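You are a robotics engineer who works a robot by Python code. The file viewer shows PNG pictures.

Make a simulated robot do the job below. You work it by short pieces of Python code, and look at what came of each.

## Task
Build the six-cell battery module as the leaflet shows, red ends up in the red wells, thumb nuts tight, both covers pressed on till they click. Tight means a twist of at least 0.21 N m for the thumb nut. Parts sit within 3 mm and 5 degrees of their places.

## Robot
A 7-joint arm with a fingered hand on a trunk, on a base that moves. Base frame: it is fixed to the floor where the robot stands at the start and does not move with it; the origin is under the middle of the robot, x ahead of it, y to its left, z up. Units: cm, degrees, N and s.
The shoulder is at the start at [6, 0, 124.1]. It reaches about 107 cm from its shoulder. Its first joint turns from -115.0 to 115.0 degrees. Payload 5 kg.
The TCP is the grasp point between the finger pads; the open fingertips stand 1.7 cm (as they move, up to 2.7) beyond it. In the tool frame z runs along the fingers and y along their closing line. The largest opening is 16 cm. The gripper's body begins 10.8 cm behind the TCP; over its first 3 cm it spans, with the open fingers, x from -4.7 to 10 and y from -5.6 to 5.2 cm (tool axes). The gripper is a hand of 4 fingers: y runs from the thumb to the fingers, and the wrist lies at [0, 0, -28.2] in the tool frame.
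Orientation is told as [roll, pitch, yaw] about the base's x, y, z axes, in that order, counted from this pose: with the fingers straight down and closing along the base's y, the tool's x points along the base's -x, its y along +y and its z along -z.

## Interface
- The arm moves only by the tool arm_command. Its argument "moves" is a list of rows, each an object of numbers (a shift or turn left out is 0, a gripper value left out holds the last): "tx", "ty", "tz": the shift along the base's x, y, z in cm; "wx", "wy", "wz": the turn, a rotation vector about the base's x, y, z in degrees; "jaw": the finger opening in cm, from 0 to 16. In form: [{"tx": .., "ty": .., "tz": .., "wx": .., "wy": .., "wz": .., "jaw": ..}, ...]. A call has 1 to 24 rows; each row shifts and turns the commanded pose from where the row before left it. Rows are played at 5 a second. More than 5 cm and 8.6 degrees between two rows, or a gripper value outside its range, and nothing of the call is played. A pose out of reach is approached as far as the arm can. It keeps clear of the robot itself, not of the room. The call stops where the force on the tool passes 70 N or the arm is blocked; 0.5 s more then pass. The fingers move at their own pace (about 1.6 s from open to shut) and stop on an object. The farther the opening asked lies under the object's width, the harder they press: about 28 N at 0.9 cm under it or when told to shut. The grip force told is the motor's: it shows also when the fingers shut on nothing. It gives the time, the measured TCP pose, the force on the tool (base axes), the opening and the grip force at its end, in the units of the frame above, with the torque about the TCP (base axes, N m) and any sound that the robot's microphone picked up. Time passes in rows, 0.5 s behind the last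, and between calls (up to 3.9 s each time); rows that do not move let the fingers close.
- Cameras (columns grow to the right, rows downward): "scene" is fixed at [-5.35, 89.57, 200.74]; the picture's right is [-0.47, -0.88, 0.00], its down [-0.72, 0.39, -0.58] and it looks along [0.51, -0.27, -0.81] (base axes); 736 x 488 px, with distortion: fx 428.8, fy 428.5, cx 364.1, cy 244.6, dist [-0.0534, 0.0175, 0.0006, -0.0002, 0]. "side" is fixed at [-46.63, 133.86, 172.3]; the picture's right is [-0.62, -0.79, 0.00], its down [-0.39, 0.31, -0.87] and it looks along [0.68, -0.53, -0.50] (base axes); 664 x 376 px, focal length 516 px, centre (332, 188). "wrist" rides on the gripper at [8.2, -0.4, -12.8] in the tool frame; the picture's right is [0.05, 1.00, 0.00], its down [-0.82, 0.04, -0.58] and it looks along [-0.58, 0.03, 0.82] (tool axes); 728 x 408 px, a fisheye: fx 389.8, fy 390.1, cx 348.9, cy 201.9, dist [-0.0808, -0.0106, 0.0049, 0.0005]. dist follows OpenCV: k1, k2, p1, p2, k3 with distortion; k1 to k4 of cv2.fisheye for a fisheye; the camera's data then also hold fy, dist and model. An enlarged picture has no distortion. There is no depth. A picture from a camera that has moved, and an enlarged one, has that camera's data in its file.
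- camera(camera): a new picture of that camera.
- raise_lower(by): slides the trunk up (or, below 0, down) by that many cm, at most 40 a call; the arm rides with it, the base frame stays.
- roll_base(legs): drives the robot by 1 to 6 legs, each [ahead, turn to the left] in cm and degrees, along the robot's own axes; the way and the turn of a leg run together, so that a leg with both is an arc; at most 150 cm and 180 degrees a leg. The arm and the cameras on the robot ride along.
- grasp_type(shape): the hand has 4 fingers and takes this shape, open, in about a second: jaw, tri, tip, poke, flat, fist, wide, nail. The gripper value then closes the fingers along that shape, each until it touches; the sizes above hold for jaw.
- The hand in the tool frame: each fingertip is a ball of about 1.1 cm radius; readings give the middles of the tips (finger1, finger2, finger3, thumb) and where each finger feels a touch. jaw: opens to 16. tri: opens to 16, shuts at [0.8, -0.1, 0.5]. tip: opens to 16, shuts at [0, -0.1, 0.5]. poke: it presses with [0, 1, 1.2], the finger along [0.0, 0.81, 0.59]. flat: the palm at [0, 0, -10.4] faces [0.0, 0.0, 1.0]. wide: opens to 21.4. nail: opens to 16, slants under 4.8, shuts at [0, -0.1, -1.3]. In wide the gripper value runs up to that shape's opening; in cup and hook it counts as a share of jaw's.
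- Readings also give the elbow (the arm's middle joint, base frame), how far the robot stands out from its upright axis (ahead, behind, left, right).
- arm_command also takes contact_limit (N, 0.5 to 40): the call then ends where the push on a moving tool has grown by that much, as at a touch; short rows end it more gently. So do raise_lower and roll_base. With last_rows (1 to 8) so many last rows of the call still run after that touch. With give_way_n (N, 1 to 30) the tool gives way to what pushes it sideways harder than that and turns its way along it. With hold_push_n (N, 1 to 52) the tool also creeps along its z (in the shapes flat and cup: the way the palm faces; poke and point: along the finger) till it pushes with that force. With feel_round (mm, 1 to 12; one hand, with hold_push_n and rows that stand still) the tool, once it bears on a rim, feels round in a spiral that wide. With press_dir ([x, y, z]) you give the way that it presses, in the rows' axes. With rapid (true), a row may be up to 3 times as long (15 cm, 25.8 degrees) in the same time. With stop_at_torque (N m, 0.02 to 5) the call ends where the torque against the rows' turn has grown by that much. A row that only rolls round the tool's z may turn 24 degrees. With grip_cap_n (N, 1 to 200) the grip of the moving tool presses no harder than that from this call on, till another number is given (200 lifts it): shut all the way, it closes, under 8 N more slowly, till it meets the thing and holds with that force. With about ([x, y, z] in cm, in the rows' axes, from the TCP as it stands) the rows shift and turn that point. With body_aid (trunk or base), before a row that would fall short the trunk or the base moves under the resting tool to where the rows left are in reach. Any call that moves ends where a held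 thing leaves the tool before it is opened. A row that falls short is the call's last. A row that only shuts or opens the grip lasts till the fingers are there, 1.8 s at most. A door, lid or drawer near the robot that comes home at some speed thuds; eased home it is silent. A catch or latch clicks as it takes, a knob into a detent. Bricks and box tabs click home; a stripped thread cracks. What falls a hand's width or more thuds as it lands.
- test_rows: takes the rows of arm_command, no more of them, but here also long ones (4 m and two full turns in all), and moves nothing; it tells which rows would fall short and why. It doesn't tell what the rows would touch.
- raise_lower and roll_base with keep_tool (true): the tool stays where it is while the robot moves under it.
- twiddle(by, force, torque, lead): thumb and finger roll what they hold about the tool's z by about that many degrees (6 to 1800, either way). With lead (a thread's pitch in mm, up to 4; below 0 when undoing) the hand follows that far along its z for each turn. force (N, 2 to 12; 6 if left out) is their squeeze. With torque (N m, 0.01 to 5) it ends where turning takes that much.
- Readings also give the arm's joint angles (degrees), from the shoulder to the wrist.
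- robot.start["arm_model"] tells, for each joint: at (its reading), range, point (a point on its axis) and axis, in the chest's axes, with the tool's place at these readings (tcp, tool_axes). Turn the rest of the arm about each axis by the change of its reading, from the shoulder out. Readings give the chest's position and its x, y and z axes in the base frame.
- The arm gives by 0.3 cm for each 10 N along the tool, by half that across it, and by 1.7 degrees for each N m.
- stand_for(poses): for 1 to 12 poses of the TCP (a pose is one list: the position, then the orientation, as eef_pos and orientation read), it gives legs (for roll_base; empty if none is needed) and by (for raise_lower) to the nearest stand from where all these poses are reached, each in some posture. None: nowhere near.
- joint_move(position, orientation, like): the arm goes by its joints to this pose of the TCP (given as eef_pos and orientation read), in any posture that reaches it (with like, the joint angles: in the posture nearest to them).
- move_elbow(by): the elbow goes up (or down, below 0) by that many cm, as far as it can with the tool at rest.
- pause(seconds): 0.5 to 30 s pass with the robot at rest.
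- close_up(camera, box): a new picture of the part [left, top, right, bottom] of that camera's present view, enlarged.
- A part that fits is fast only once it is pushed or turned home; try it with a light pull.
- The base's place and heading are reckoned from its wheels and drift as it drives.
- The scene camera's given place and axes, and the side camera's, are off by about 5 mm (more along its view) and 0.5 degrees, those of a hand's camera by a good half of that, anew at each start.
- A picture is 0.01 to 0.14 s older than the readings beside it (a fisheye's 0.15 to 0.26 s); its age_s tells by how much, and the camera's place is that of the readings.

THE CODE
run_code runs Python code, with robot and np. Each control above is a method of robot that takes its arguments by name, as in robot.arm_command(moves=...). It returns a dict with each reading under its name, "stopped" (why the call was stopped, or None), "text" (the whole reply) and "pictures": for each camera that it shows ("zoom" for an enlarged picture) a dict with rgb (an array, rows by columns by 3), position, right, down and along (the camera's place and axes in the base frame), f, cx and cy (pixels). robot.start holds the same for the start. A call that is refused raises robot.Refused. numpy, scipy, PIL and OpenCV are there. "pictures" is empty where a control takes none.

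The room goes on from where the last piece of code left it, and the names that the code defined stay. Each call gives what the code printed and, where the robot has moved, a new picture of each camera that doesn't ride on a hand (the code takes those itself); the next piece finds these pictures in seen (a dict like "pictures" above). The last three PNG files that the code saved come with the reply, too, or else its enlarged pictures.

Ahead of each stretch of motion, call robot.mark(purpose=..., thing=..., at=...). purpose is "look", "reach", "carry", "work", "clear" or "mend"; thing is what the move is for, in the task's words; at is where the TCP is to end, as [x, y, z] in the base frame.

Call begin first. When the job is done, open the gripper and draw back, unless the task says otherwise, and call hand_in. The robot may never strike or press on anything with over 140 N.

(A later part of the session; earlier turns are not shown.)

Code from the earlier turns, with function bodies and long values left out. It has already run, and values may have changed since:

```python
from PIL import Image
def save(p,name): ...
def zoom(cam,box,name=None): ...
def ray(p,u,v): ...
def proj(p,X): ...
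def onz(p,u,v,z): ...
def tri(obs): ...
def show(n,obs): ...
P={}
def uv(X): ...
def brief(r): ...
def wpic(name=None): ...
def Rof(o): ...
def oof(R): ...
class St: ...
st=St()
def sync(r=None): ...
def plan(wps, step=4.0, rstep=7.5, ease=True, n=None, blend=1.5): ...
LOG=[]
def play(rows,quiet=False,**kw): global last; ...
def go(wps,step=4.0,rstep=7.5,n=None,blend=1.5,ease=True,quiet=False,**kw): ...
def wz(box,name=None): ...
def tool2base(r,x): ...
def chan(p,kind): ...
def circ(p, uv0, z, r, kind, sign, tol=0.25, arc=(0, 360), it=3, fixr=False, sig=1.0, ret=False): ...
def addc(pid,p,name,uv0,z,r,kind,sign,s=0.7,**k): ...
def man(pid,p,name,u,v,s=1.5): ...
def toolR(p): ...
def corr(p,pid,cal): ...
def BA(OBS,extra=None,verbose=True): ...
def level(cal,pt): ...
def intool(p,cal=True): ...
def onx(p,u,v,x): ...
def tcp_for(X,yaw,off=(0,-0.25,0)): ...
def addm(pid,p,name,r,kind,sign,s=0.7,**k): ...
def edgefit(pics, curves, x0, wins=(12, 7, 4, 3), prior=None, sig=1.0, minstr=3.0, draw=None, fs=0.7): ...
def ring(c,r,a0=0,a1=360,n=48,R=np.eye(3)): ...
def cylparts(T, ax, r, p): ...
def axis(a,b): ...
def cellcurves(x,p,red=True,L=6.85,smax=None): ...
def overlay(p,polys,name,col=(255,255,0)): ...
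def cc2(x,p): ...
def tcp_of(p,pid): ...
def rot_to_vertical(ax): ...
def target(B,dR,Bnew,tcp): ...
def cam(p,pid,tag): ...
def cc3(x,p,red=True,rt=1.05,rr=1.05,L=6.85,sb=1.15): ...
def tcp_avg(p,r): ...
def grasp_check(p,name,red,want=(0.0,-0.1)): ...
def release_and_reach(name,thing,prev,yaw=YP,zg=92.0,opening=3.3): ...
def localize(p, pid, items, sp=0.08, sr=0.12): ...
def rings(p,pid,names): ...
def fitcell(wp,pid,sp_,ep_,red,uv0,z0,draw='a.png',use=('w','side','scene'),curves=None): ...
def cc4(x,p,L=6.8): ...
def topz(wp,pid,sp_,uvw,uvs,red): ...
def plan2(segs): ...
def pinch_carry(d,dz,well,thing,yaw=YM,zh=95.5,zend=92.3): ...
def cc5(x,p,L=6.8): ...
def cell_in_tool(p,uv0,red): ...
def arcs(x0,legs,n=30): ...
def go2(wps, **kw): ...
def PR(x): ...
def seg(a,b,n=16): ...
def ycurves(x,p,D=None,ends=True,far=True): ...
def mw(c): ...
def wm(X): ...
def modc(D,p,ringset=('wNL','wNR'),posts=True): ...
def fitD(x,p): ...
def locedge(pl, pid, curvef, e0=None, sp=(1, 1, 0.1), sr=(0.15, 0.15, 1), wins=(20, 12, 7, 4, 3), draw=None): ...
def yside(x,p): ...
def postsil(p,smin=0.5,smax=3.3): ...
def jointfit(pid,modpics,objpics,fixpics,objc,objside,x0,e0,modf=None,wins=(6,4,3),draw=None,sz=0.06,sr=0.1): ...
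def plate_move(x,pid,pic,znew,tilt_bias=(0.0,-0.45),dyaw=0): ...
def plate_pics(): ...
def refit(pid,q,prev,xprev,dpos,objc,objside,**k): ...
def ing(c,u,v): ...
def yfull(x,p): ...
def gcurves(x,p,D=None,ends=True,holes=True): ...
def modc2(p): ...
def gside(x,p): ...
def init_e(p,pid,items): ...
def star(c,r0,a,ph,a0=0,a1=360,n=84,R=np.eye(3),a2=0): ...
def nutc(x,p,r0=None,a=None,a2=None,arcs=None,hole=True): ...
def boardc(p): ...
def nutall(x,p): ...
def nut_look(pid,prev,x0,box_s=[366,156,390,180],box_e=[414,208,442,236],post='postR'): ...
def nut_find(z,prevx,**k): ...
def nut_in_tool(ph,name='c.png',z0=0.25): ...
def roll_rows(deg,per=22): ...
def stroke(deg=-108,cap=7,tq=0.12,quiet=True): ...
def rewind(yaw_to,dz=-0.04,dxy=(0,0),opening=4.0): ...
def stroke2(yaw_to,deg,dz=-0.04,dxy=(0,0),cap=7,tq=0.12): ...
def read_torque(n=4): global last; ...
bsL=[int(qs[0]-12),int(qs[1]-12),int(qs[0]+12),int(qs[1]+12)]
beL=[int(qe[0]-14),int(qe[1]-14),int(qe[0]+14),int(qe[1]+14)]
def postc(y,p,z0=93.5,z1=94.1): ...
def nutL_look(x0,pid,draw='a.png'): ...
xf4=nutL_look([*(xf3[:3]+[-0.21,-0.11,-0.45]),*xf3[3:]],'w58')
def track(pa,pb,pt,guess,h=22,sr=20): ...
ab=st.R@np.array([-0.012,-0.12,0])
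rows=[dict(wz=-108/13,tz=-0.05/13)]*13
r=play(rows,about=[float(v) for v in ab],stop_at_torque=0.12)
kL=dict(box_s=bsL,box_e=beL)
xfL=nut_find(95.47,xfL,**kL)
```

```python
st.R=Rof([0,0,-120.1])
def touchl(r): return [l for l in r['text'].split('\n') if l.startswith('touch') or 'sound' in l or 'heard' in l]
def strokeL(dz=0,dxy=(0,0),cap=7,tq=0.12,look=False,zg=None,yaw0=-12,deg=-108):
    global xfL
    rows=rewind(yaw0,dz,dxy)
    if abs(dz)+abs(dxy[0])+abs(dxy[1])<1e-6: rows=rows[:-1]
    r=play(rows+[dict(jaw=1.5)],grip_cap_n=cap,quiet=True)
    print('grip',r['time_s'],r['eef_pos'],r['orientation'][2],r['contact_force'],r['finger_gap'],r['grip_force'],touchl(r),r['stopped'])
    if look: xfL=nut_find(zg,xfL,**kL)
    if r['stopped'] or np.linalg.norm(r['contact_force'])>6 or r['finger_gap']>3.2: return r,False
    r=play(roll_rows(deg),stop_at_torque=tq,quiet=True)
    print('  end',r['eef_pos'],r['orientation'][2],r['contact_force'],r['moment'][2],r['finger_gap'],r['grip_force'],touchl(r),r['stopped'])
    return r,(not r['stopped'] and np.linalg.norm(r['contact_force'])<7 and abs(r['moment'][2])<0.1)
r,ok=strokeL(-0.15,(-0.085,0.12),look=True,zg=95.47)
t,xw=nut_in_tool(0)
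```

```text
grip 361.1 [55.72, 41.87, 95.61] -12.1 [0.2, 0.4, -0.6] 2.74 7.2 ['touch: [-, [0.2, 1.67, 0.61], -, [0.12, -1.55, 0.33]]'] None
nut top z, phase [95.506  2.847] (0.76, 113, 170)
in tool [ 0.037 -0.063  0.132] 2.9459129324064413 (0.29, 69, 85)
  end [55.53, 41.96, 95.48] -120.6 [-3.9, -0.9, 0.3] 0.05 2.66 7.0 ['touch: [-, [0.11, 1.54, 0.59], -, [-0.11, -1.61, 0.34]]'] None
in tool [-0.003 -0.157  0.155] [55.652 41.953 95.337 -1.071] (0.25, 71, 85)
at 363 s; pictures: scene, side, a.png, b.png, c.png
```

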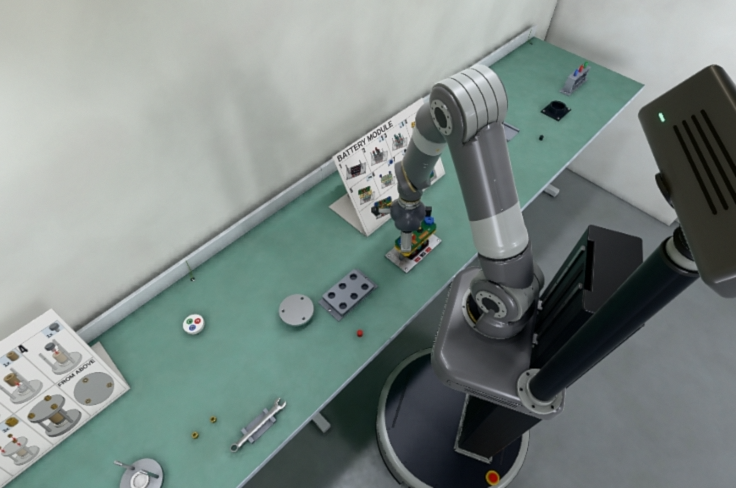

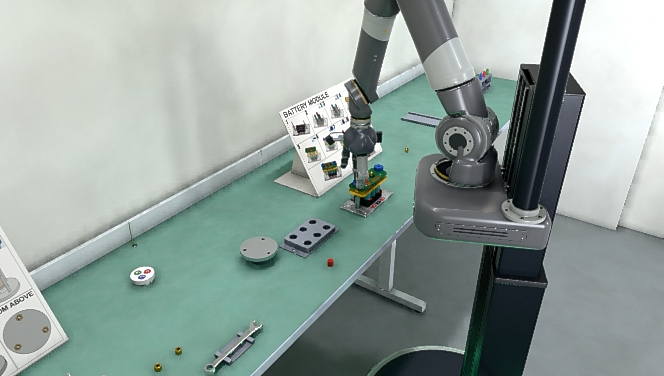

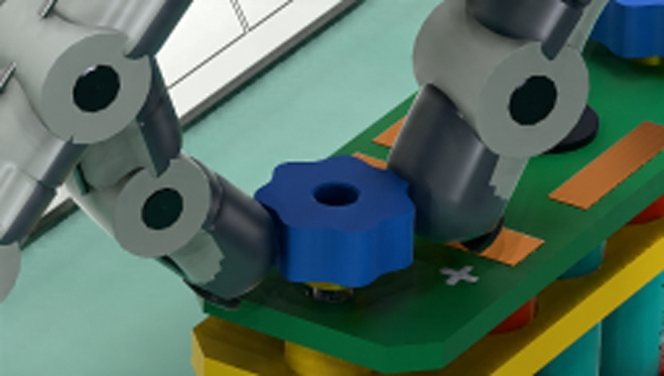

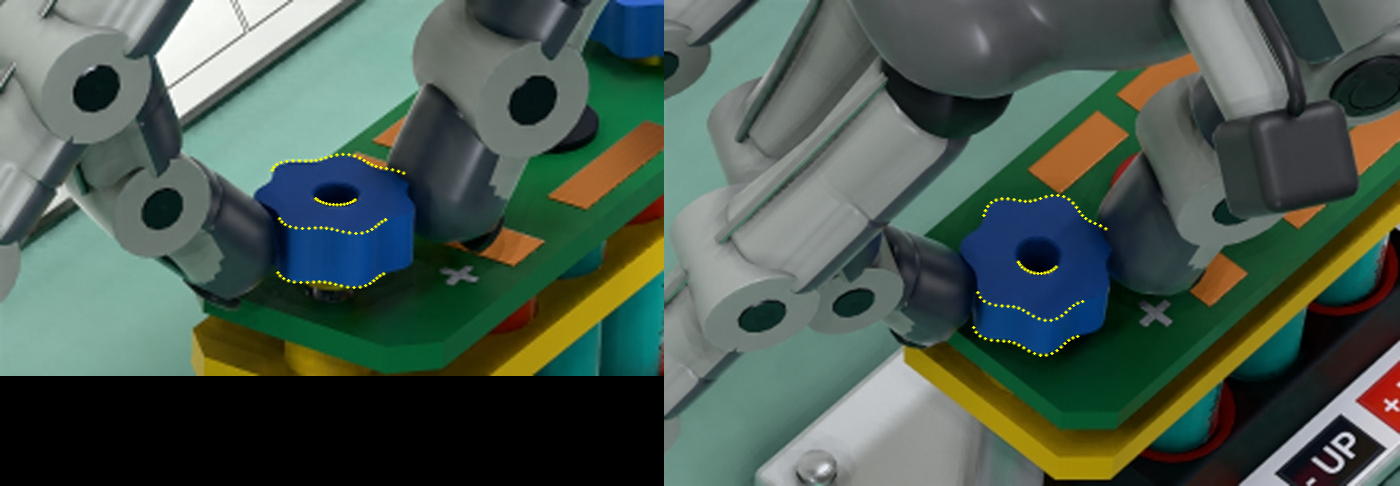

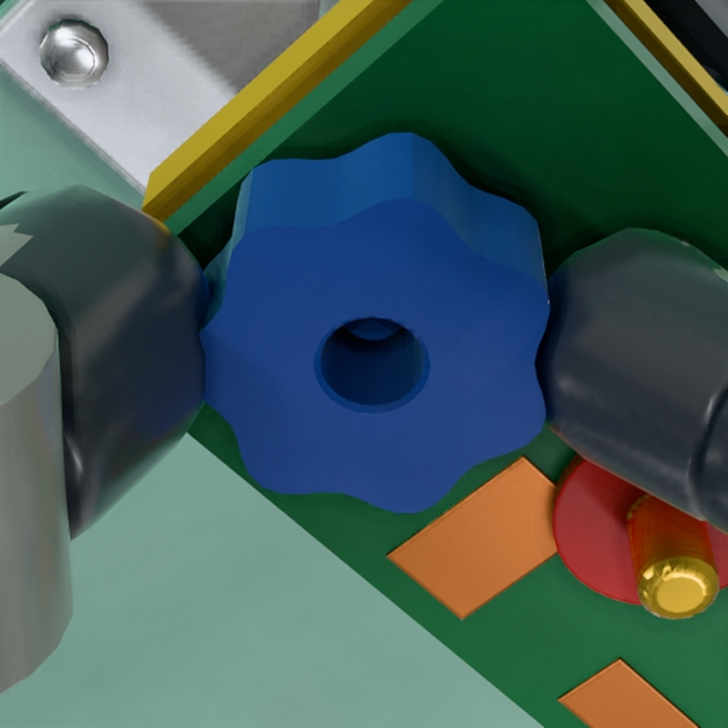

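```python
xfL[:2]=[56.75,42.52]
for i,dz in enumerate([-0.04,-0.04,-0.04,0]):
    r,ok=strokeL(dz,(0,0),look=True,zg=95.44-0.0375*i)
    if not ok: print('halt'); break
```

```text
grip 366.1 [55.87, 41.96, 95.47] -11.9 [0.0, -0.4, -0.4] 2.86 6.9 ['touch: [-, [0.11, 1.52, 0.61], -, [0.15, -1.49, 0.46]]'] None
nut top z, phase [95.468 -1.183] (0.75, 119, 170)
in tool [ 0.029 -0.012  0.222] -0.8687322015551722 (0.26, 71, 85)
  end [55.56, 41.9, 95.49] -120.6 [-3.3, 0.2, 0.5] 0.01 2.68 7.1 ['touch: [-, [0.25, 1.53, 0.68], -, [0.11, -1.65, 0.44]]'] None
grip 371.1 [55.79, 41.94, 95.6] -11.7 [-0.7, 1.2, -0.4] 2.73 7.0 ['touch: [-, [-0.07, 1.59, 0.59], -, [0.08, -1.45, 0.33]]'] None
nut top z, phase [95.431 -5.215] (0.75, 109, 170)
in tool [-0.057 -0.119  0.173] -5.002308700941448 (0.33, 66, 85)
  end [55.75, 41.89, 95.57] -120.2 [-3.8, 1.3, 0.5] 0.08 2.62 7.1 ['touch: [-, [-0.15, 1.43, 0.54], -, [0.07, -1.54, 0.41]]'] None
grip 376.1 [55.73, 41.95, 95.26] -12.0 [0.7, 1.5, -0.5] 2.92 7.4 ['touch: [-, [-0.01, 1.58, 0.66], -, [0.02, -1.5, 0.28]]'] None
nut top z, phase [ 95.395 -10.51 ] (0.75, 110, 170)
in tool [-0.012 -0.101  0.123] -10.614658621084024 (0.26, 71, 85)
  end [55.7, 41.92, 95.47] -120.3 [-3.4, -1.4, 0.9] 0.03 2.82 6.7 ['touch: [-, [-0.03, 1.4, 0.56], -, [0.11, -1.61, 0.41]]'] None
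grip 381.0 [55.87, 41.95, 95.46] -11.9 [0.5, 1.3, -0.1] 2.91 6.8 ['touch: [-, [-0.01, 1.54, 0.56], -, [-0.08, -1.36, 0.3]]'] None
nut top z, phase [ 95.357 -14.278] (0.75, 119, 170)
in tool [ 0.003 -0.058  0.135] -14.724224009862917 (0.25, 71, 85)
  end [55.69, 41.8, 95.44] -120.4 [-3.2, -0.2, -1.0] 0.03 2.73 7.0 ['touch: [-, [0.02, 1.51, 0.61], -, [0.03, -1.53, 0.38]]'] None
at 383 s; pictures: scene, side, a.png, b.png, c.png
```

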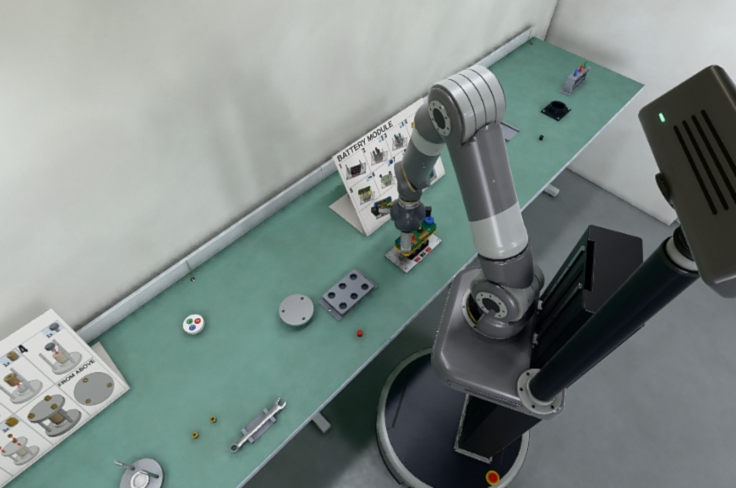

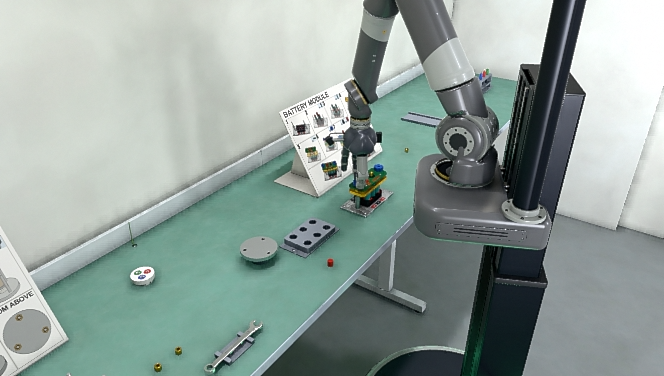

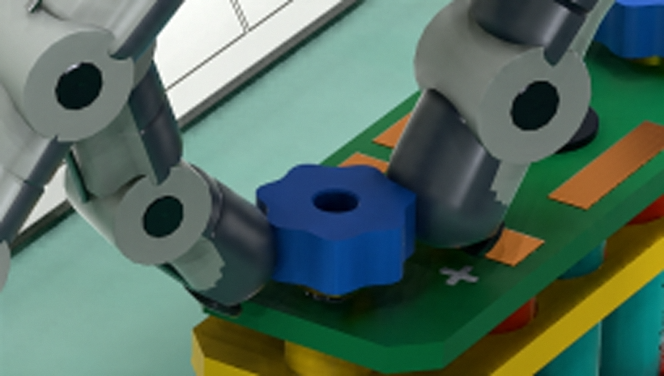

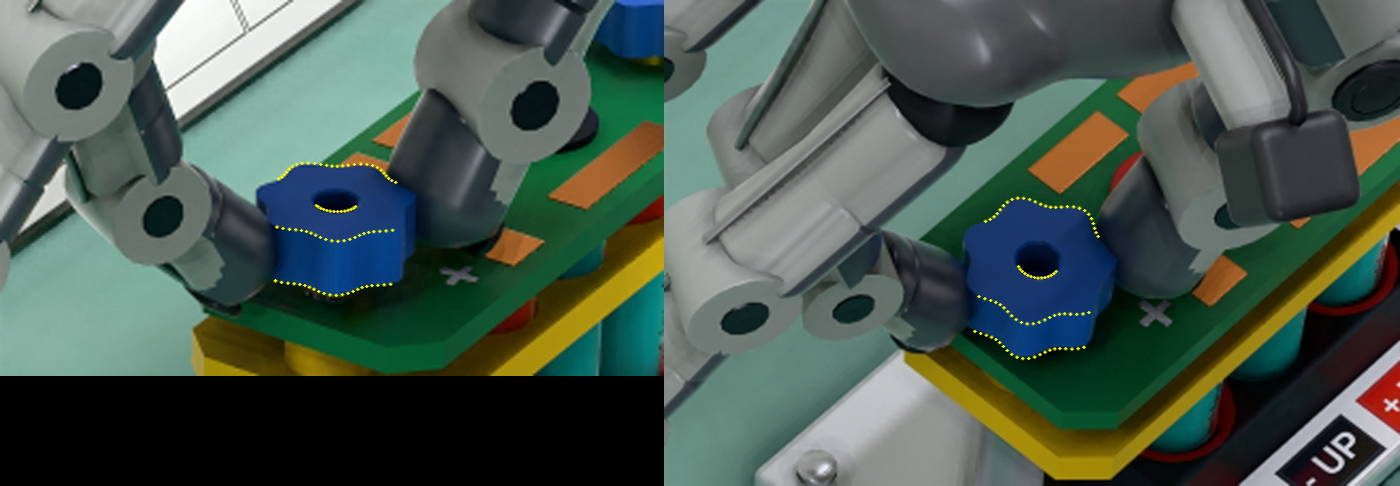

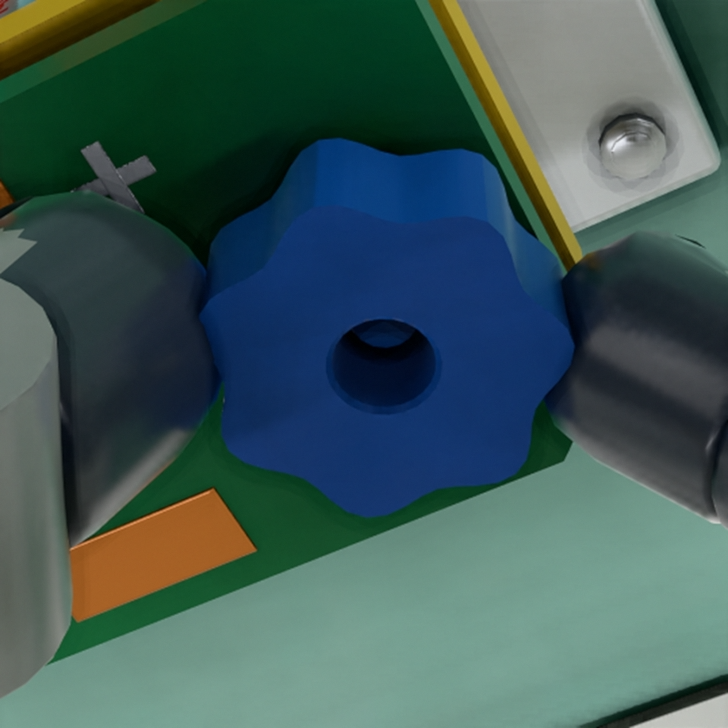

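```python
for i,dz in enumerate([-0.03,0,0,0,0,0]):
    r,ok=strokeL(dz,(0,0),look=True,zg=95.32-0.0375*i)
    if not ok: print('halt'); break
```

```text
grip 386.2 [55.65, 41.92, 95.34] -11.9 [-0.6, 0.8, -0.2] 2.86 7.3 ['touch: [-, [0.14, 1.7, 0.57], -, [-0.09, -1.4, 0.33]]'] None
nut top z, phase [95.318 33.631] (0.73, 124, 170)
in tool [-0.048 -0.059  0.158] 33.01003043140486 (0.26, 70, 85)
  end [55.62, 41.87, 95.34] -120.4 [-3.0, 0.9, -1.3] 0.04 2.76 6.5 ['touch: [-, [0.13, 1.53, 0.58], -, [-0.09, -1.62, 0.45]]'] None
grip 391.2 [55.81, 42.06, 95.39] -12.0 [0.2, 2.1, 0.5] 2.84 6.8 ['touch: [-, [0.14, 1.69, 0.64], -, [0.04, -1.47, 0.36]]'] None
nut top z, phase [95.284 30.889] (0.62, 116, 170)
in tool [-0.047 -0.12   0.249] 30.44755003609233 (0.28, 70, 85)
  end [55.76, 42.07, 95.41] -119.9 [-2.3, 0.0, 0.1] 0.01 2.69 2.7 ['touch: [-, [0.12, 1.48, 0.59], -, [-0.04, -1.61, 0.38]]'] None
grip 396.4 [55.79, 42.05, 95.38] -11.9 [1.0, 0.5, 0.4] 2.82 6.9 ['touch: [-, [0.06, 1.58, 0.6], -, [-0.03, -1.54, 0.37]]'] None
nut top z, phase [95.247 29.285] (0.73, 116, 170)
in tool [-0.066 -0.119  0.26 ] 28.65014570572713 (0.26, 71, 85)
  end [55.68, 41.9, 95.34] -120.1 [-2.8, 0.1, -0.5] 0.05 2.88 6.8 ['touch: [-, [0.07, 1.48, 0.65], -, [-0.16, -1.64, 0.38]]'] None
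grip 401.3 [55.73, 41.96, 95.33] -12.1 [-0.1, 0.5, -0.8] 2.72 6.5 ['touch: [-, [0.05, 1.59, 0.67], -, [0.08, -1.52, 0.35]]'] None
nut top z, phase [95.209 28.4  ] (0.75, 113, 170)
in tool [-0.04  -0.124  0.261] 27.73632662325952 (0.26, 71, 85)
  end [55.59, 41.88, 95.4] -120.3 [-2.7, 0.6, -0.3] 0.05 2.59 7.2 ['touch: [-, [0.1, 1.46, 0.62], -, [0.04, -1.59, 0.37]]'] None
grip 406.5 [55.82, 42.0, 95.37] -12.1 [0.7, 2.2, 0.6] 2.74 6.6 ['touch: [-, [0.04, 1.6, 0.65], -, [0.12, -1.56, 0.44]]'] None
nut top z, phase [ 95.172 -26.2  ] (0.74, 111, 170)
in tool [-0.038 -0.123  0.343] -26.588679904946147 (0.28, 69, 85)
  end [55.69, 41.83, 95.3] -120.5 [-3.5, 0.0, 1.1] 0.02 2.67 7.2 ['touch: [-, [0.04, 1.47, 0.63], -, [0.09, -1.61, 0.35]]'] None
grip 411.6 [55.86, 41.99, 95.39] -11.9 [0.3, 0.5, -0.3] 2.77 7.2 ['touch: [-, [0.06, 1.62, 0.66], -, [0.09, -1.6, 0.42]]'] None
nut top z, phase [95.138 21.036] (0.73, 115, 170)
in tool [ 0.022 -0.119  0.36 ] 20.71932366198884 (0.26, 74, 85)
  end [55.58, 41.84, 95.42] -120.3 [-3.1, -0.7, -0.3] 0.02 2.59 6.4 ['touch: [-, [0.02, 1.45, 0.58], -, [0.12, -1.57, 0.38]]'] None
at 413 s; pictures: scene, side, a.png, b.png, c.png
```

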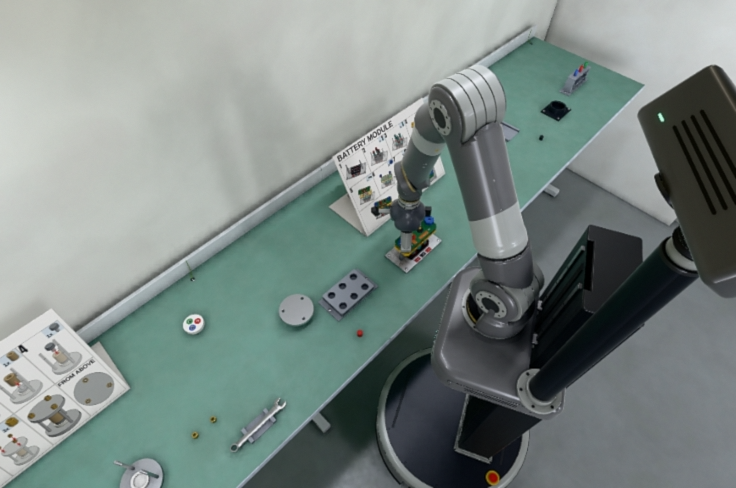

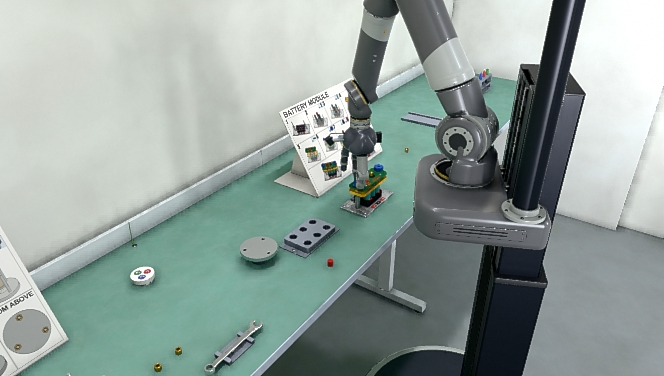

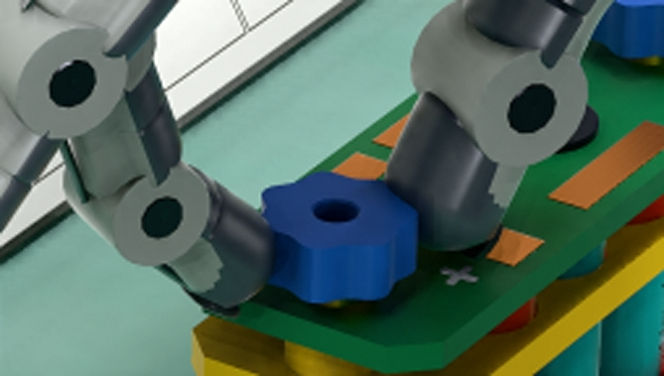

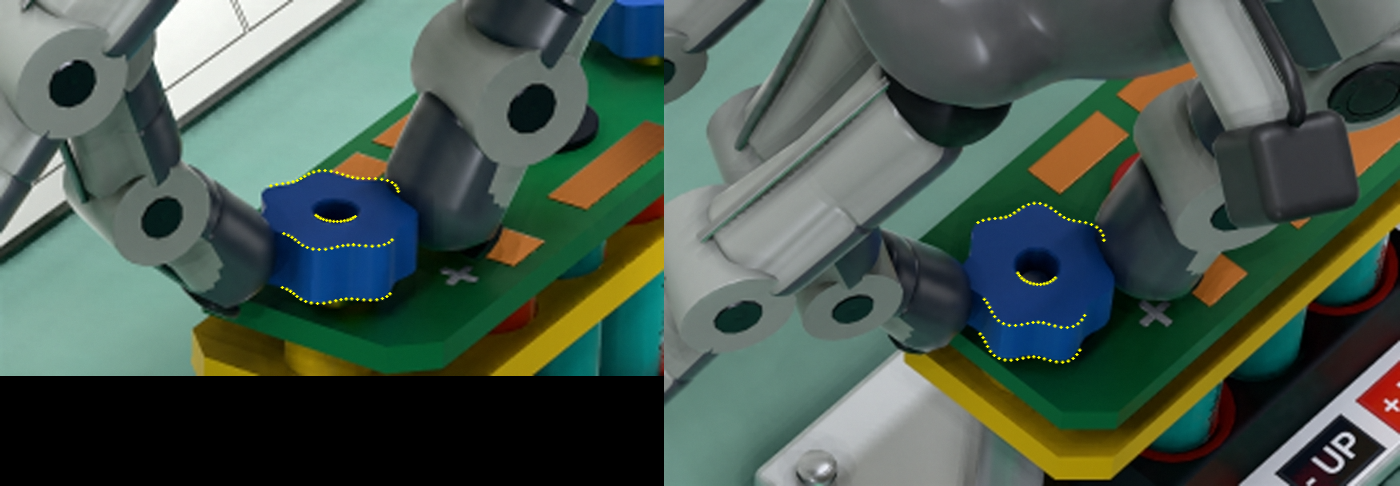

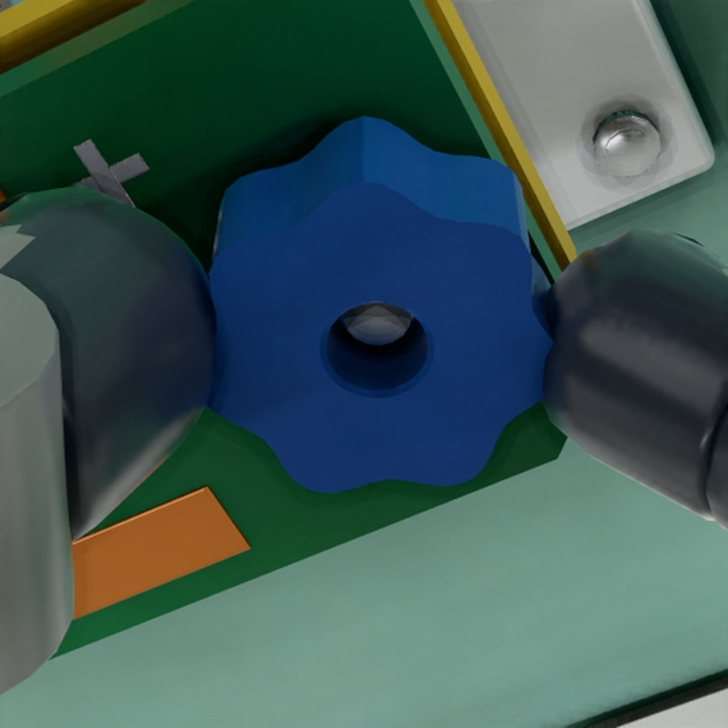

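```python
r,ok=strokeL(0,(0,0),look=True,zg=95.10)
if ok:
    r=play(rewind(-12,-0.1,(0,0))+[dict(jaw=1.5),dict()],grip_cap_n=22)
    xfL=nut_find(95.06,xfL,**kL)
```

```text
grip 416.8 [55.8, 41.93, 95.37] -12.0 [-0.2, 1.3, 0.1] 2.62 6.9 ['touch: [-, [0.02, 1.58, 0.58], -, [-0.05, -1.45, 0.44]]'] None
nut top z, phase [95.1   15.757] (0.75, 107, 170)
in tool [-0.044 -0.052  0.438] 15.596462099199568 (0.29, 72, 85)
  end [55.66, 41.94, 95.37] -120.3 [-3.4, 0.8, 0.4] 0.06 2.52 6.7 ['touch: [-, [0.07, 1.5, 0.55], -, [0.01, -1.52, 0.45]]'] None
{'stopped': None, 'time_s': 422.0, 'eef_pos': [55.69, 41.98, 95.36], 'orientation': [0.0, 0.1, -11.8], 'contact_force': [0.3, 2.7, 0.0], 'moment': [0.07, -0.01, -0.03], 'finger_gap': 2.74, 'grip_force': 21.6, 'fingertips': [[2.97, 10.68, -0.21], [-0.04, 2.28, 0.62], [-3.01, 10.65, -0.09], [0.0, -2.52, 0.39]], 'joint angles': [47.1, 22.3, 6.0, 135.5, -12.6, 26.0, -78.3]}
  > mean force: [0.45, 2.0, -0.07]
  > touch: [-, [0.04, 1.54, 0.66], -, [-0.13, -1.5, 0.29]]
  > joints allow a turn about the tool's z of: [360.0, -130.0]
  meas-cmd [0.035 0.12  0.05 ] [0.021 0.098 0.2  ]
nut top z, phase [95.065 10.808] (0.78, 108, 169)
in tool [-0.017 -0.162  0.327] 10.892463699050637 (0.25, 73, 85)
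at 422 s; pictures: scene, side, a.png, b.png, c.png
```

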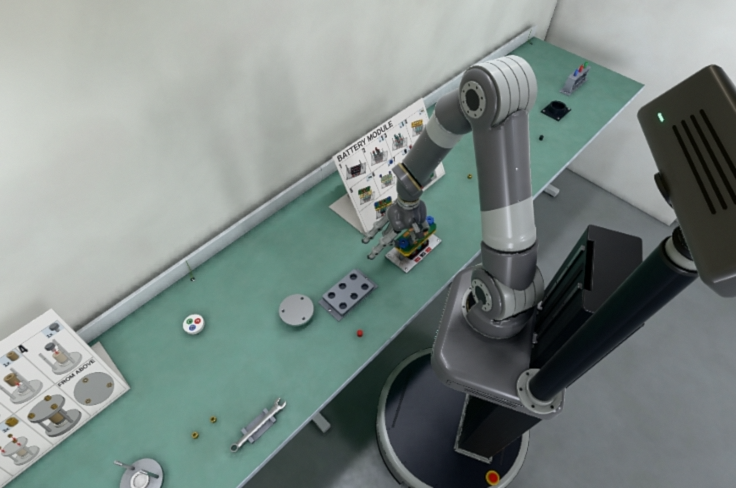

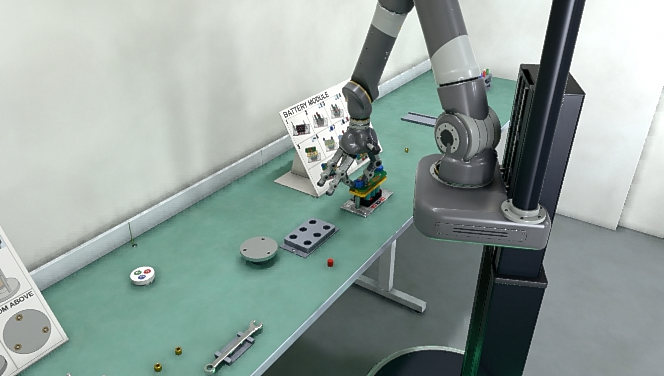

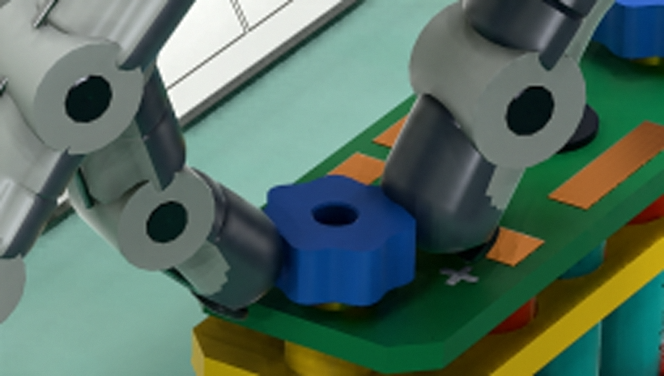

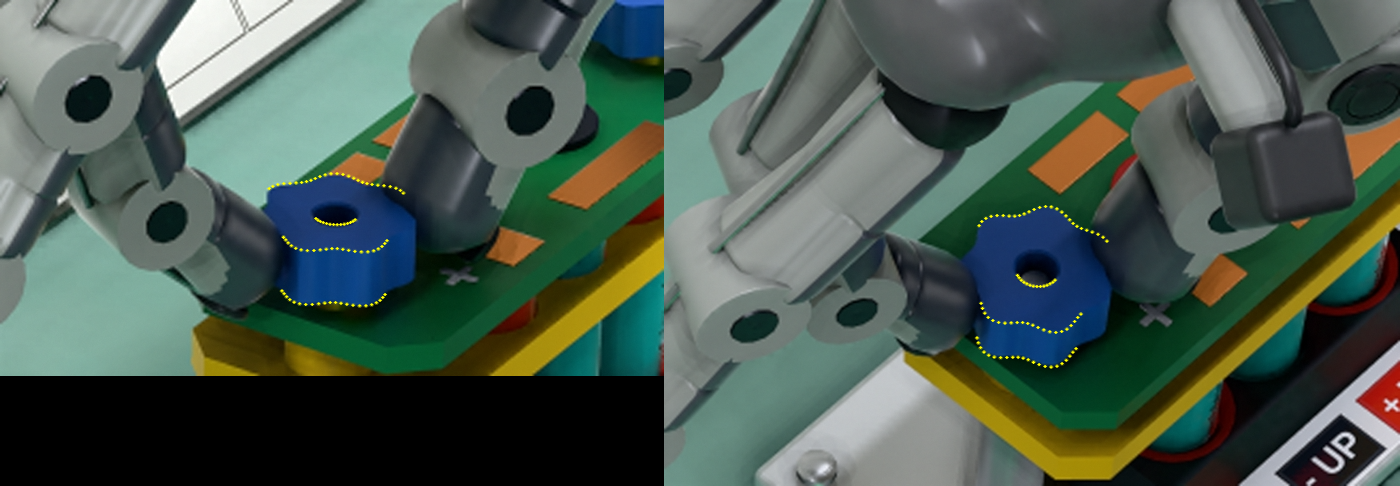

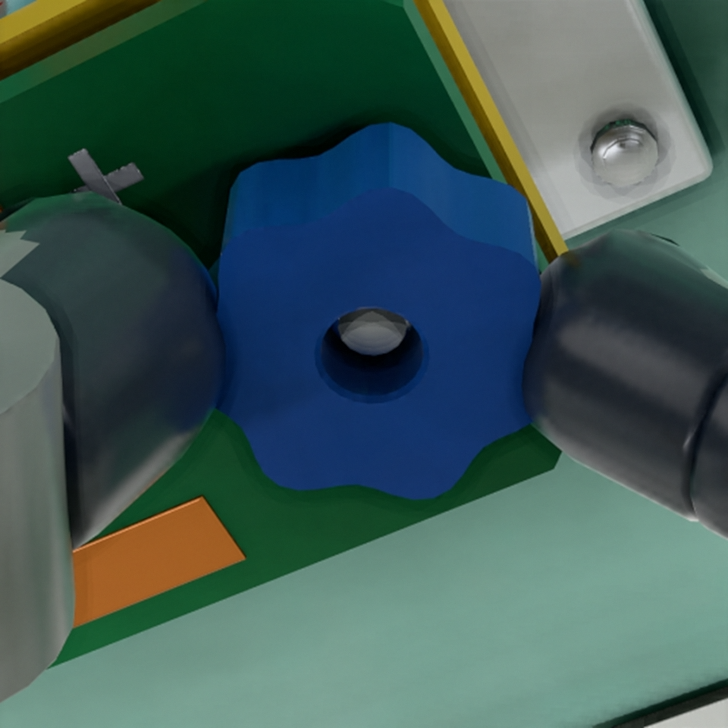

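```python
def trow(d): return dict(wz=d,tx=0.12*d/108,ty=0.03*d/108)
rows=[trow(-8)]*5+[trow(-6)]*4+[trow(-4)]*4+[trow(-3)]*9
r=play(rows,stop_at_torque=0.16)
t,xw=nut_in_tool(10)
```

```text
{'stopped': 'stopped in row 21: the torque grew by the amount asked; the commanded pose is now the measured one', 'time_s': 428.2, 'eef_pos': [55.68, 41.91, 95.35], 'orientation': [-0.2, 0.2, -110.1], 'contact_force': [-1.5, -0.7, 0.2], 'moment': [-0.01, -0.02, 0.07], 'finger_gap': 2.71, 'grip_force': 21.6, 'fingertips': [[3.04, 9.72, 0.43], [0.06, 2.18, 0.55], [-3.1, 9.52, 0.39], [0.0, -2.52, 0.39]], 'joint angles': [25.1, 23.2, -18.0, 135.8, 11.9, 26.8, -3.3]}
  > touch: [-, [0.01, 1.54, 0.59], -, [-0.01, -1.49, 0.31]]
  > joints allow a turn about the tool's z of: [270.0, -230.0]
  > stopped in row 21: the torque grew by the amount asked; the commanded pose is now the measured one
  meas-cmd [0.144 0.08  0.04 ] [0.265 0.099 8.9  ]
in tool [-0.036 -0.19   0.353] [55.529 42.094 94.884 17.698] (0.26, 71, 85)
at 428 s; pictures: scene, side, c.png
```

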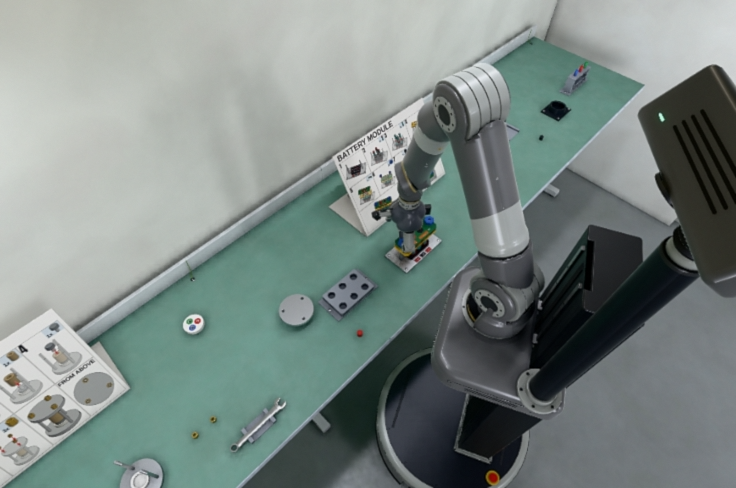

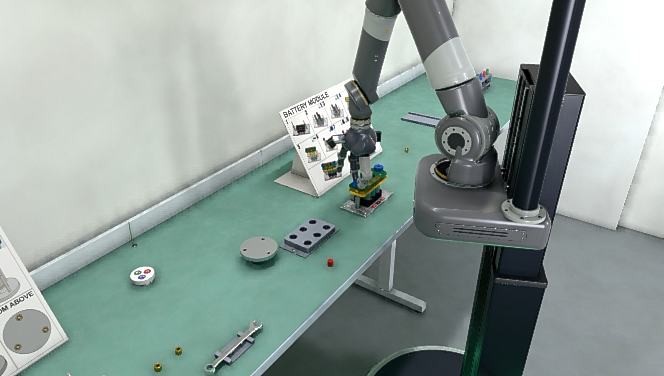

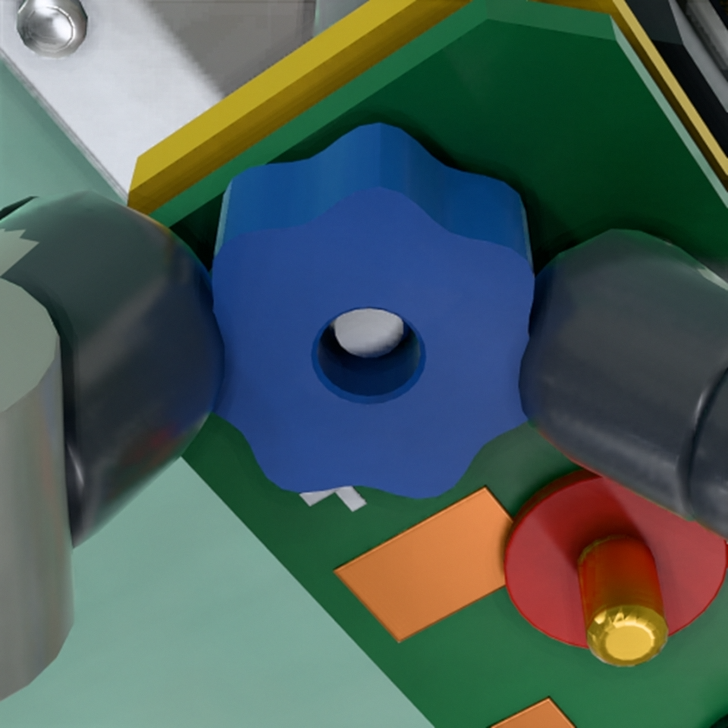

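```python
r=play([dict(wz=-2)]*6+[dict(),dict()],stop_at_torque=0.36)
read_torque(2)
t,xw=nut_in_tool(12)
```

```text
{'stopped': None, 'time_s': 430.2, 'eef_pos': [55.66, 41.91, 95.35], 'orientation': [0.0, 0.3, -121.5], 'contact_force': [-1.5, -0.5, 0.0], 'moment': [0.0, -0.03, 0.27], 'finger_gap': 2.71, 'grip_force': 21.9, 'fingertips': [[3.04, 9.72, 0.43], [0.06, 2.18, 0.55], [-3.1, 9.52, 0.39], [0.0, -2.52, 0.39]], 'joint angles': [22.4, 23.4, -20.9, 136.0, 14.8, 26.9, 5.3]}
  > mean force: [-0.87, -0.99, 0.21]
  > touch: [-, [-0.03, 1.43, 0.54], -, [-0.02, -1.48, 0.24]]
  > joints allow a turn about the tool's z of: [260.0, -240.0]
  meas-cmd [-0.02  0.    0.  ] [-0.02  -0.223  0.599]
Mz [0.27, 0.27, 0.22] 0.25333333333333335 ['mean force: [-0.4, -0.41, 0.04]']
in tool [-0.031 -0.189  0.336] [55.505 42.029 94.791  8.637] (0.28, 71, 85)
at 431 s; pictures: scene, side, c.png
```

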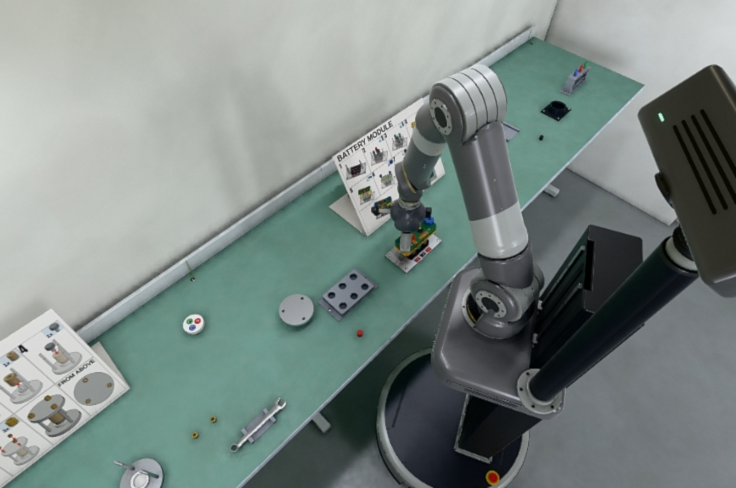

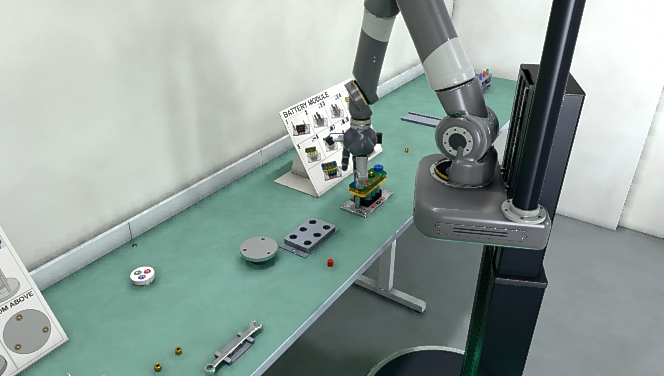

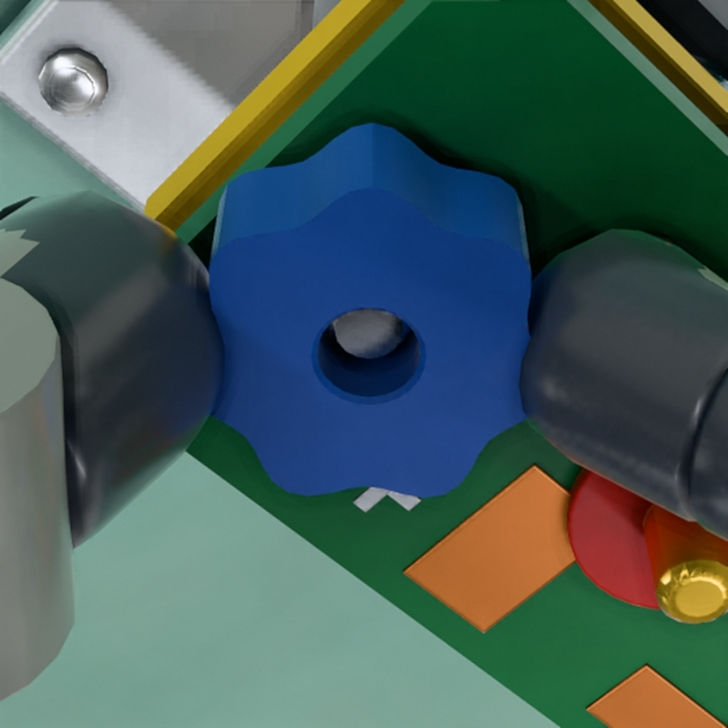

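```python
r=play([dict(wz=-1.75)]*2+[dict(),dict()],stop_at_torque=0.2)
read_torque(3)
t,xw=nut_in_tool(6)
```

```text
{'stopped': None, 'time_s': 432.1, 'eef_pos': [55.66, 41.93, 95.34], 'orientation': [0.1, 0.4, -125.3], 'contact_force': [0.3, 0.6, 0.4], 'moment': [-0.01, 0.0, 0.26], 'finger_gap': 2.71, 'grip_force': 22.8, 'fingertips': [[3.04, 9.72, 0.43], [0.06, 2.18, 0.55], [-3.1, 9.52, 0.39], [0.0, -2.52, 0.39]], 'joint angles': [21.5, 23.5, -21.8, 136.0, 15.8, 26.9, 8.2]}
  > mean force: [-0.79, -1.08, 0.38]
  > touch: [-, [0.01, 1.5, 0.56], -, [-0.07, -1.48, 0.28]]
  > joints allow a turn about the tool's z of: [250.0, -250.0]
  meas-cmd [-0.02  0.02 -0.01] [-0.011 -0.36   0.298]
Mz [0.26, 0.25, 0.24, 0.28] 0.2575 ['mean force: [-0.5, -0.66, -0.43]']
in tool [-0.046 -0.186  0.337] [55.578 42.086 94.852  5.698] (0.27, 71, 85)
at 434 s; pictures: scene, side, c.png
```

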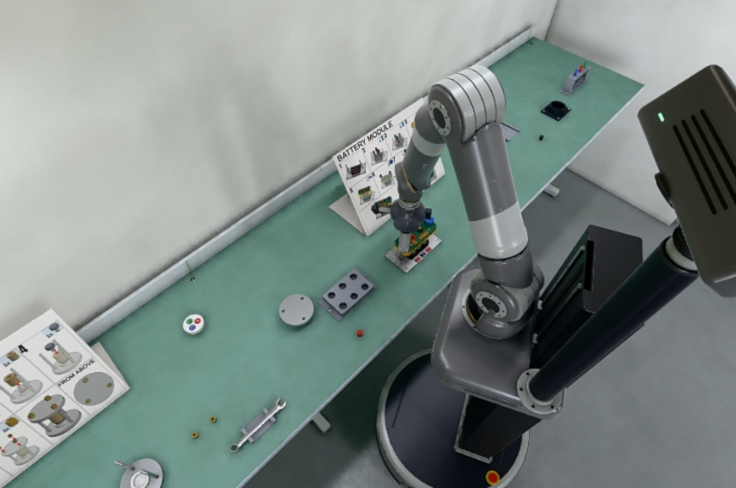

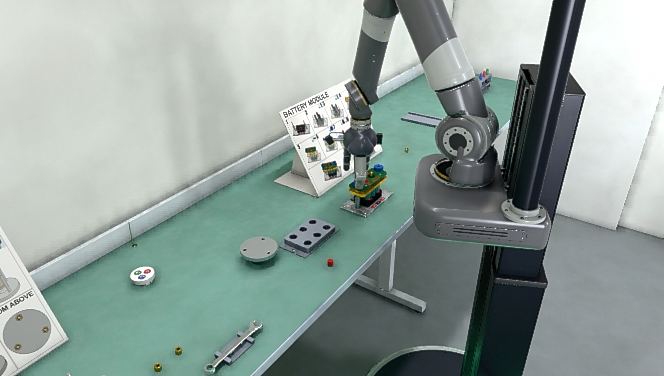

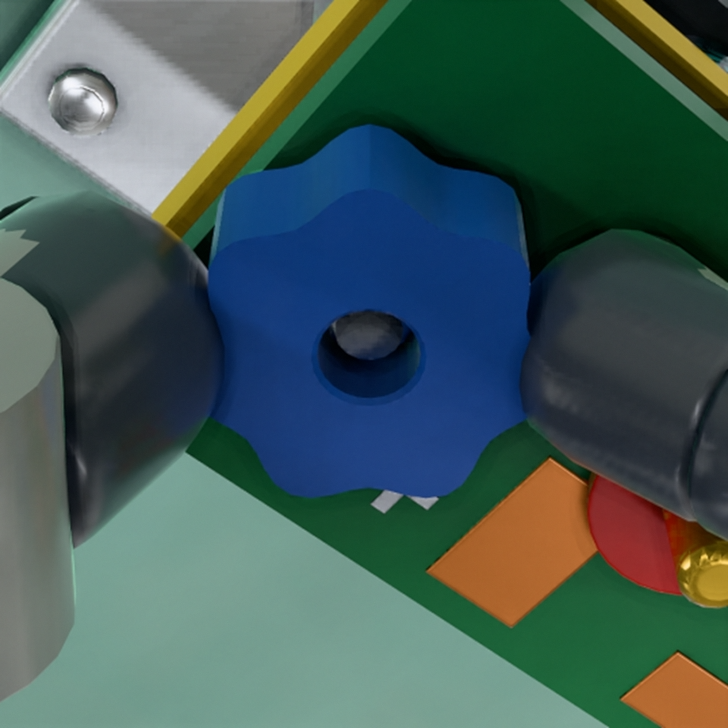

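```python
r=play([dict(wz=-2)]*3+[dict(),dict()],stop_at_torque=0.2)
read_torque(2)
t,xw=nut_in_tool(1)
```

```text
{'stopped': None, 'time_s': 434.8, 'eef_pos': [55.65, 41.95, 95.34], 'orientation': [-0.1, 0.4, -131.1], 'contact_force': [-0.5, -1.0, -0.1], 'moment': [-0.03, -0.06, 0.29], 'finger_gap': 2.72, 'grip_force': 22.5, 'fingertips': [[3.03, 9.49, 0.47], [0.06, 2.18, 0.55], [-3.1, 9.52, 0.39], [0.0, -2.52, 0.39]], 'joint angles': [20.3, 23.8, -23.2, 135.9, 17.3, 27.5, 12.4]}
  > mean force: [-0.48, -0.97, 0.23]
  > touch: [-, [0.07, 1.5, 0.67], -, [0.13, -1.5, 0.29]]
  > joints allow a turn about the tool's z of: [250.0, -250.0]
  meas-cmd [-0.03  0.04 -0.01] [ 0.084 -0.207  0.499]
Mz [0.29, 0.28, 0.24] 0.27 ['mean force: [-0.65, -1.04, 0.07]']
in tool [-0.058 -0.179  0.337] [55.615 42.133 94.832  0.613] (0.25, 70, 85)
at 436 s; pictures: scene, side, c.png
```

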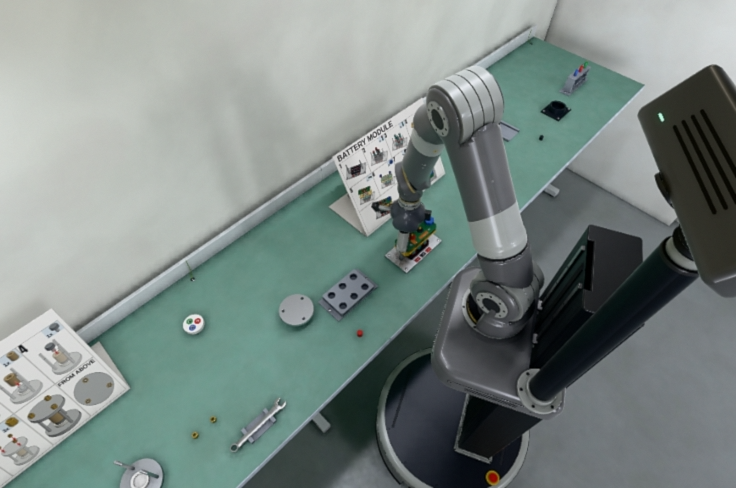

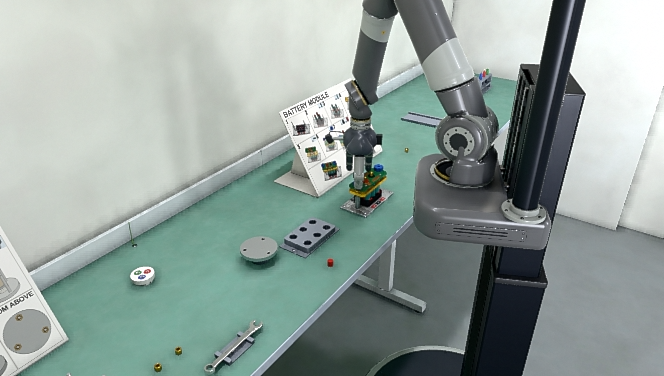

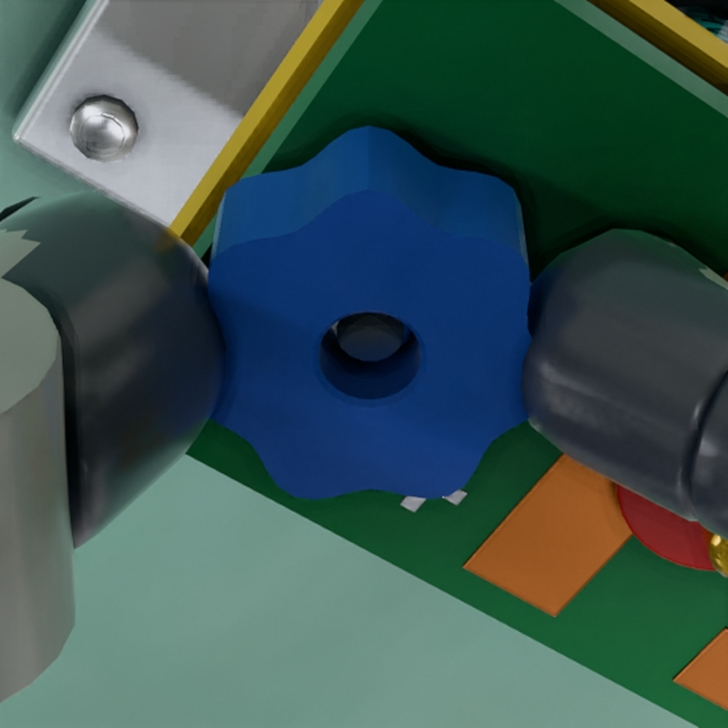

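```python
sd_=robot.camera(camera='side')['pictures']['side']; sc=robot.camera(camera='scene')['pictures']['scene']
def boxes(X,hs=8,he=8):
    qs=proj(cam(sd_,'side','side'),X)[0]; qe=proj(cam(sc,'scene','scene'),X)[0]
    return [int(qs[0]-hs),int(qs[1]-hs),int(qs[0]+hs),int(qs[1]+hs)],[int(qe[0]-he),int(qe[1]-he),int(qe[0]+he),int(qe[1]+he)]
def cat(ps,name):
    ims=[p['rgb'] for p in ps]; h=max(i.shape[0] for i in ims); Image.fromarray(np.concatenate([np.pad(i,((0,h-i.shape[0]),(0,0),(0,0))) for i in ims],1)).save(name)
bsR,beR=boxes(P['redcap']-[0,0,0.8]); print(bsR,beR)
sR=zoom('side',bsR); eR=zoom('scene',beR); cat([sR,eR],'a.png')
bsK,beK=boxes(P['blackcap']-[0,0,0.8]); print(bsK,beK)
eK=zoom('scene',beK,'b.png')
zoom('scene',[300,260,400,350],'c.png')
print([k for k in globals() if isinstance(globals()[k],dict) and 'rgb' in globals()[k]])
```

```text
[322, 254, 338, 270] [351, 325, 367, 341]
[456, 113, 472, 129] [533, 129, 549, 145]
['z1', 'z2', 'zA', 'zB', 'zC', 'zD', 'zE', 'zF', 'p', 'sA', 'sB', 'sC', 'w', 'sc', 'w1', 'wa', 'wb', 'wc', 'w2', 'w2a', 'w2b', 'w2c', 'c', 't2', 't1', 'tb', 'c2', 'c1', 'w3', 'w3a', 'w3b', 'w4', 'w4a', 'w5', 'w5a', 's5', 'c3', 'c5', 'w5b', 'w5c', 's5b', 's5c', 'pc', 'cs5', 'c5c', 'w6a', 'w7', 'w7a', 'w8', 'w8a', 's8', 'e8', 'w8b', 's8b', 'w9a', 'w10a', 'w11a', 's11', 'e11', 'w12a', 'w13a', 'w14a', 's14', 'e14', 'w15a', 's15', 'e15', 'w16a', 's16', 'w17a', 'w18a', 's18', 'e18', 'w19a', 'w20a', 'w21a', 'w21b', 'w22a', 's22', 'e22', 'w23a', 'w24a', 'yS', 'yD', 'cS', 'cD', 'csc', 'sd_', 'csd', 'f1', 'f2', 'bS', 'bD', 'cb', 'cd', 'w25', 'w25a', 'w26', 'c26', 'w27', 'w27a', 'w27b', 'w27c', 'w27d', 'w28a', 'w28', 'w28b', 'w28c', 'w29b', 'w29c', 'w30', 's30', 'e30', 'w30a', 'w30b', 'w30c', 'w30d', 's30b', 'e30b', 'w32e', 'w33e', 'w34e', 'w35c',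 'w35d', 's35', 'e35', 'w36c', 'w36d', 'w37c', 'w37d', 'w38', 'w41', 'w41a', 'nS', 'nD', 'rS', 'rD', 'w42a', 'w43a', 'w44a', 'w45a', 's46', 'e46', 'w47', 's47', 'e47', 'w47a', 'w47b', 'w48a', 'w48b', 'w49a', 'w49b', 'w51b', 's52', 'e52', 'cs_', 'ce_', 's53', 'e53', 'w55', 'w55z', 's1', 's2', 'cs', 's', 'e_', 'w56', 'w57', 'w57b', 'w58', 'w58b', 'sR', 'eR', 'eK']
at 436 s; pictures: a.png, b.png, c.png
```

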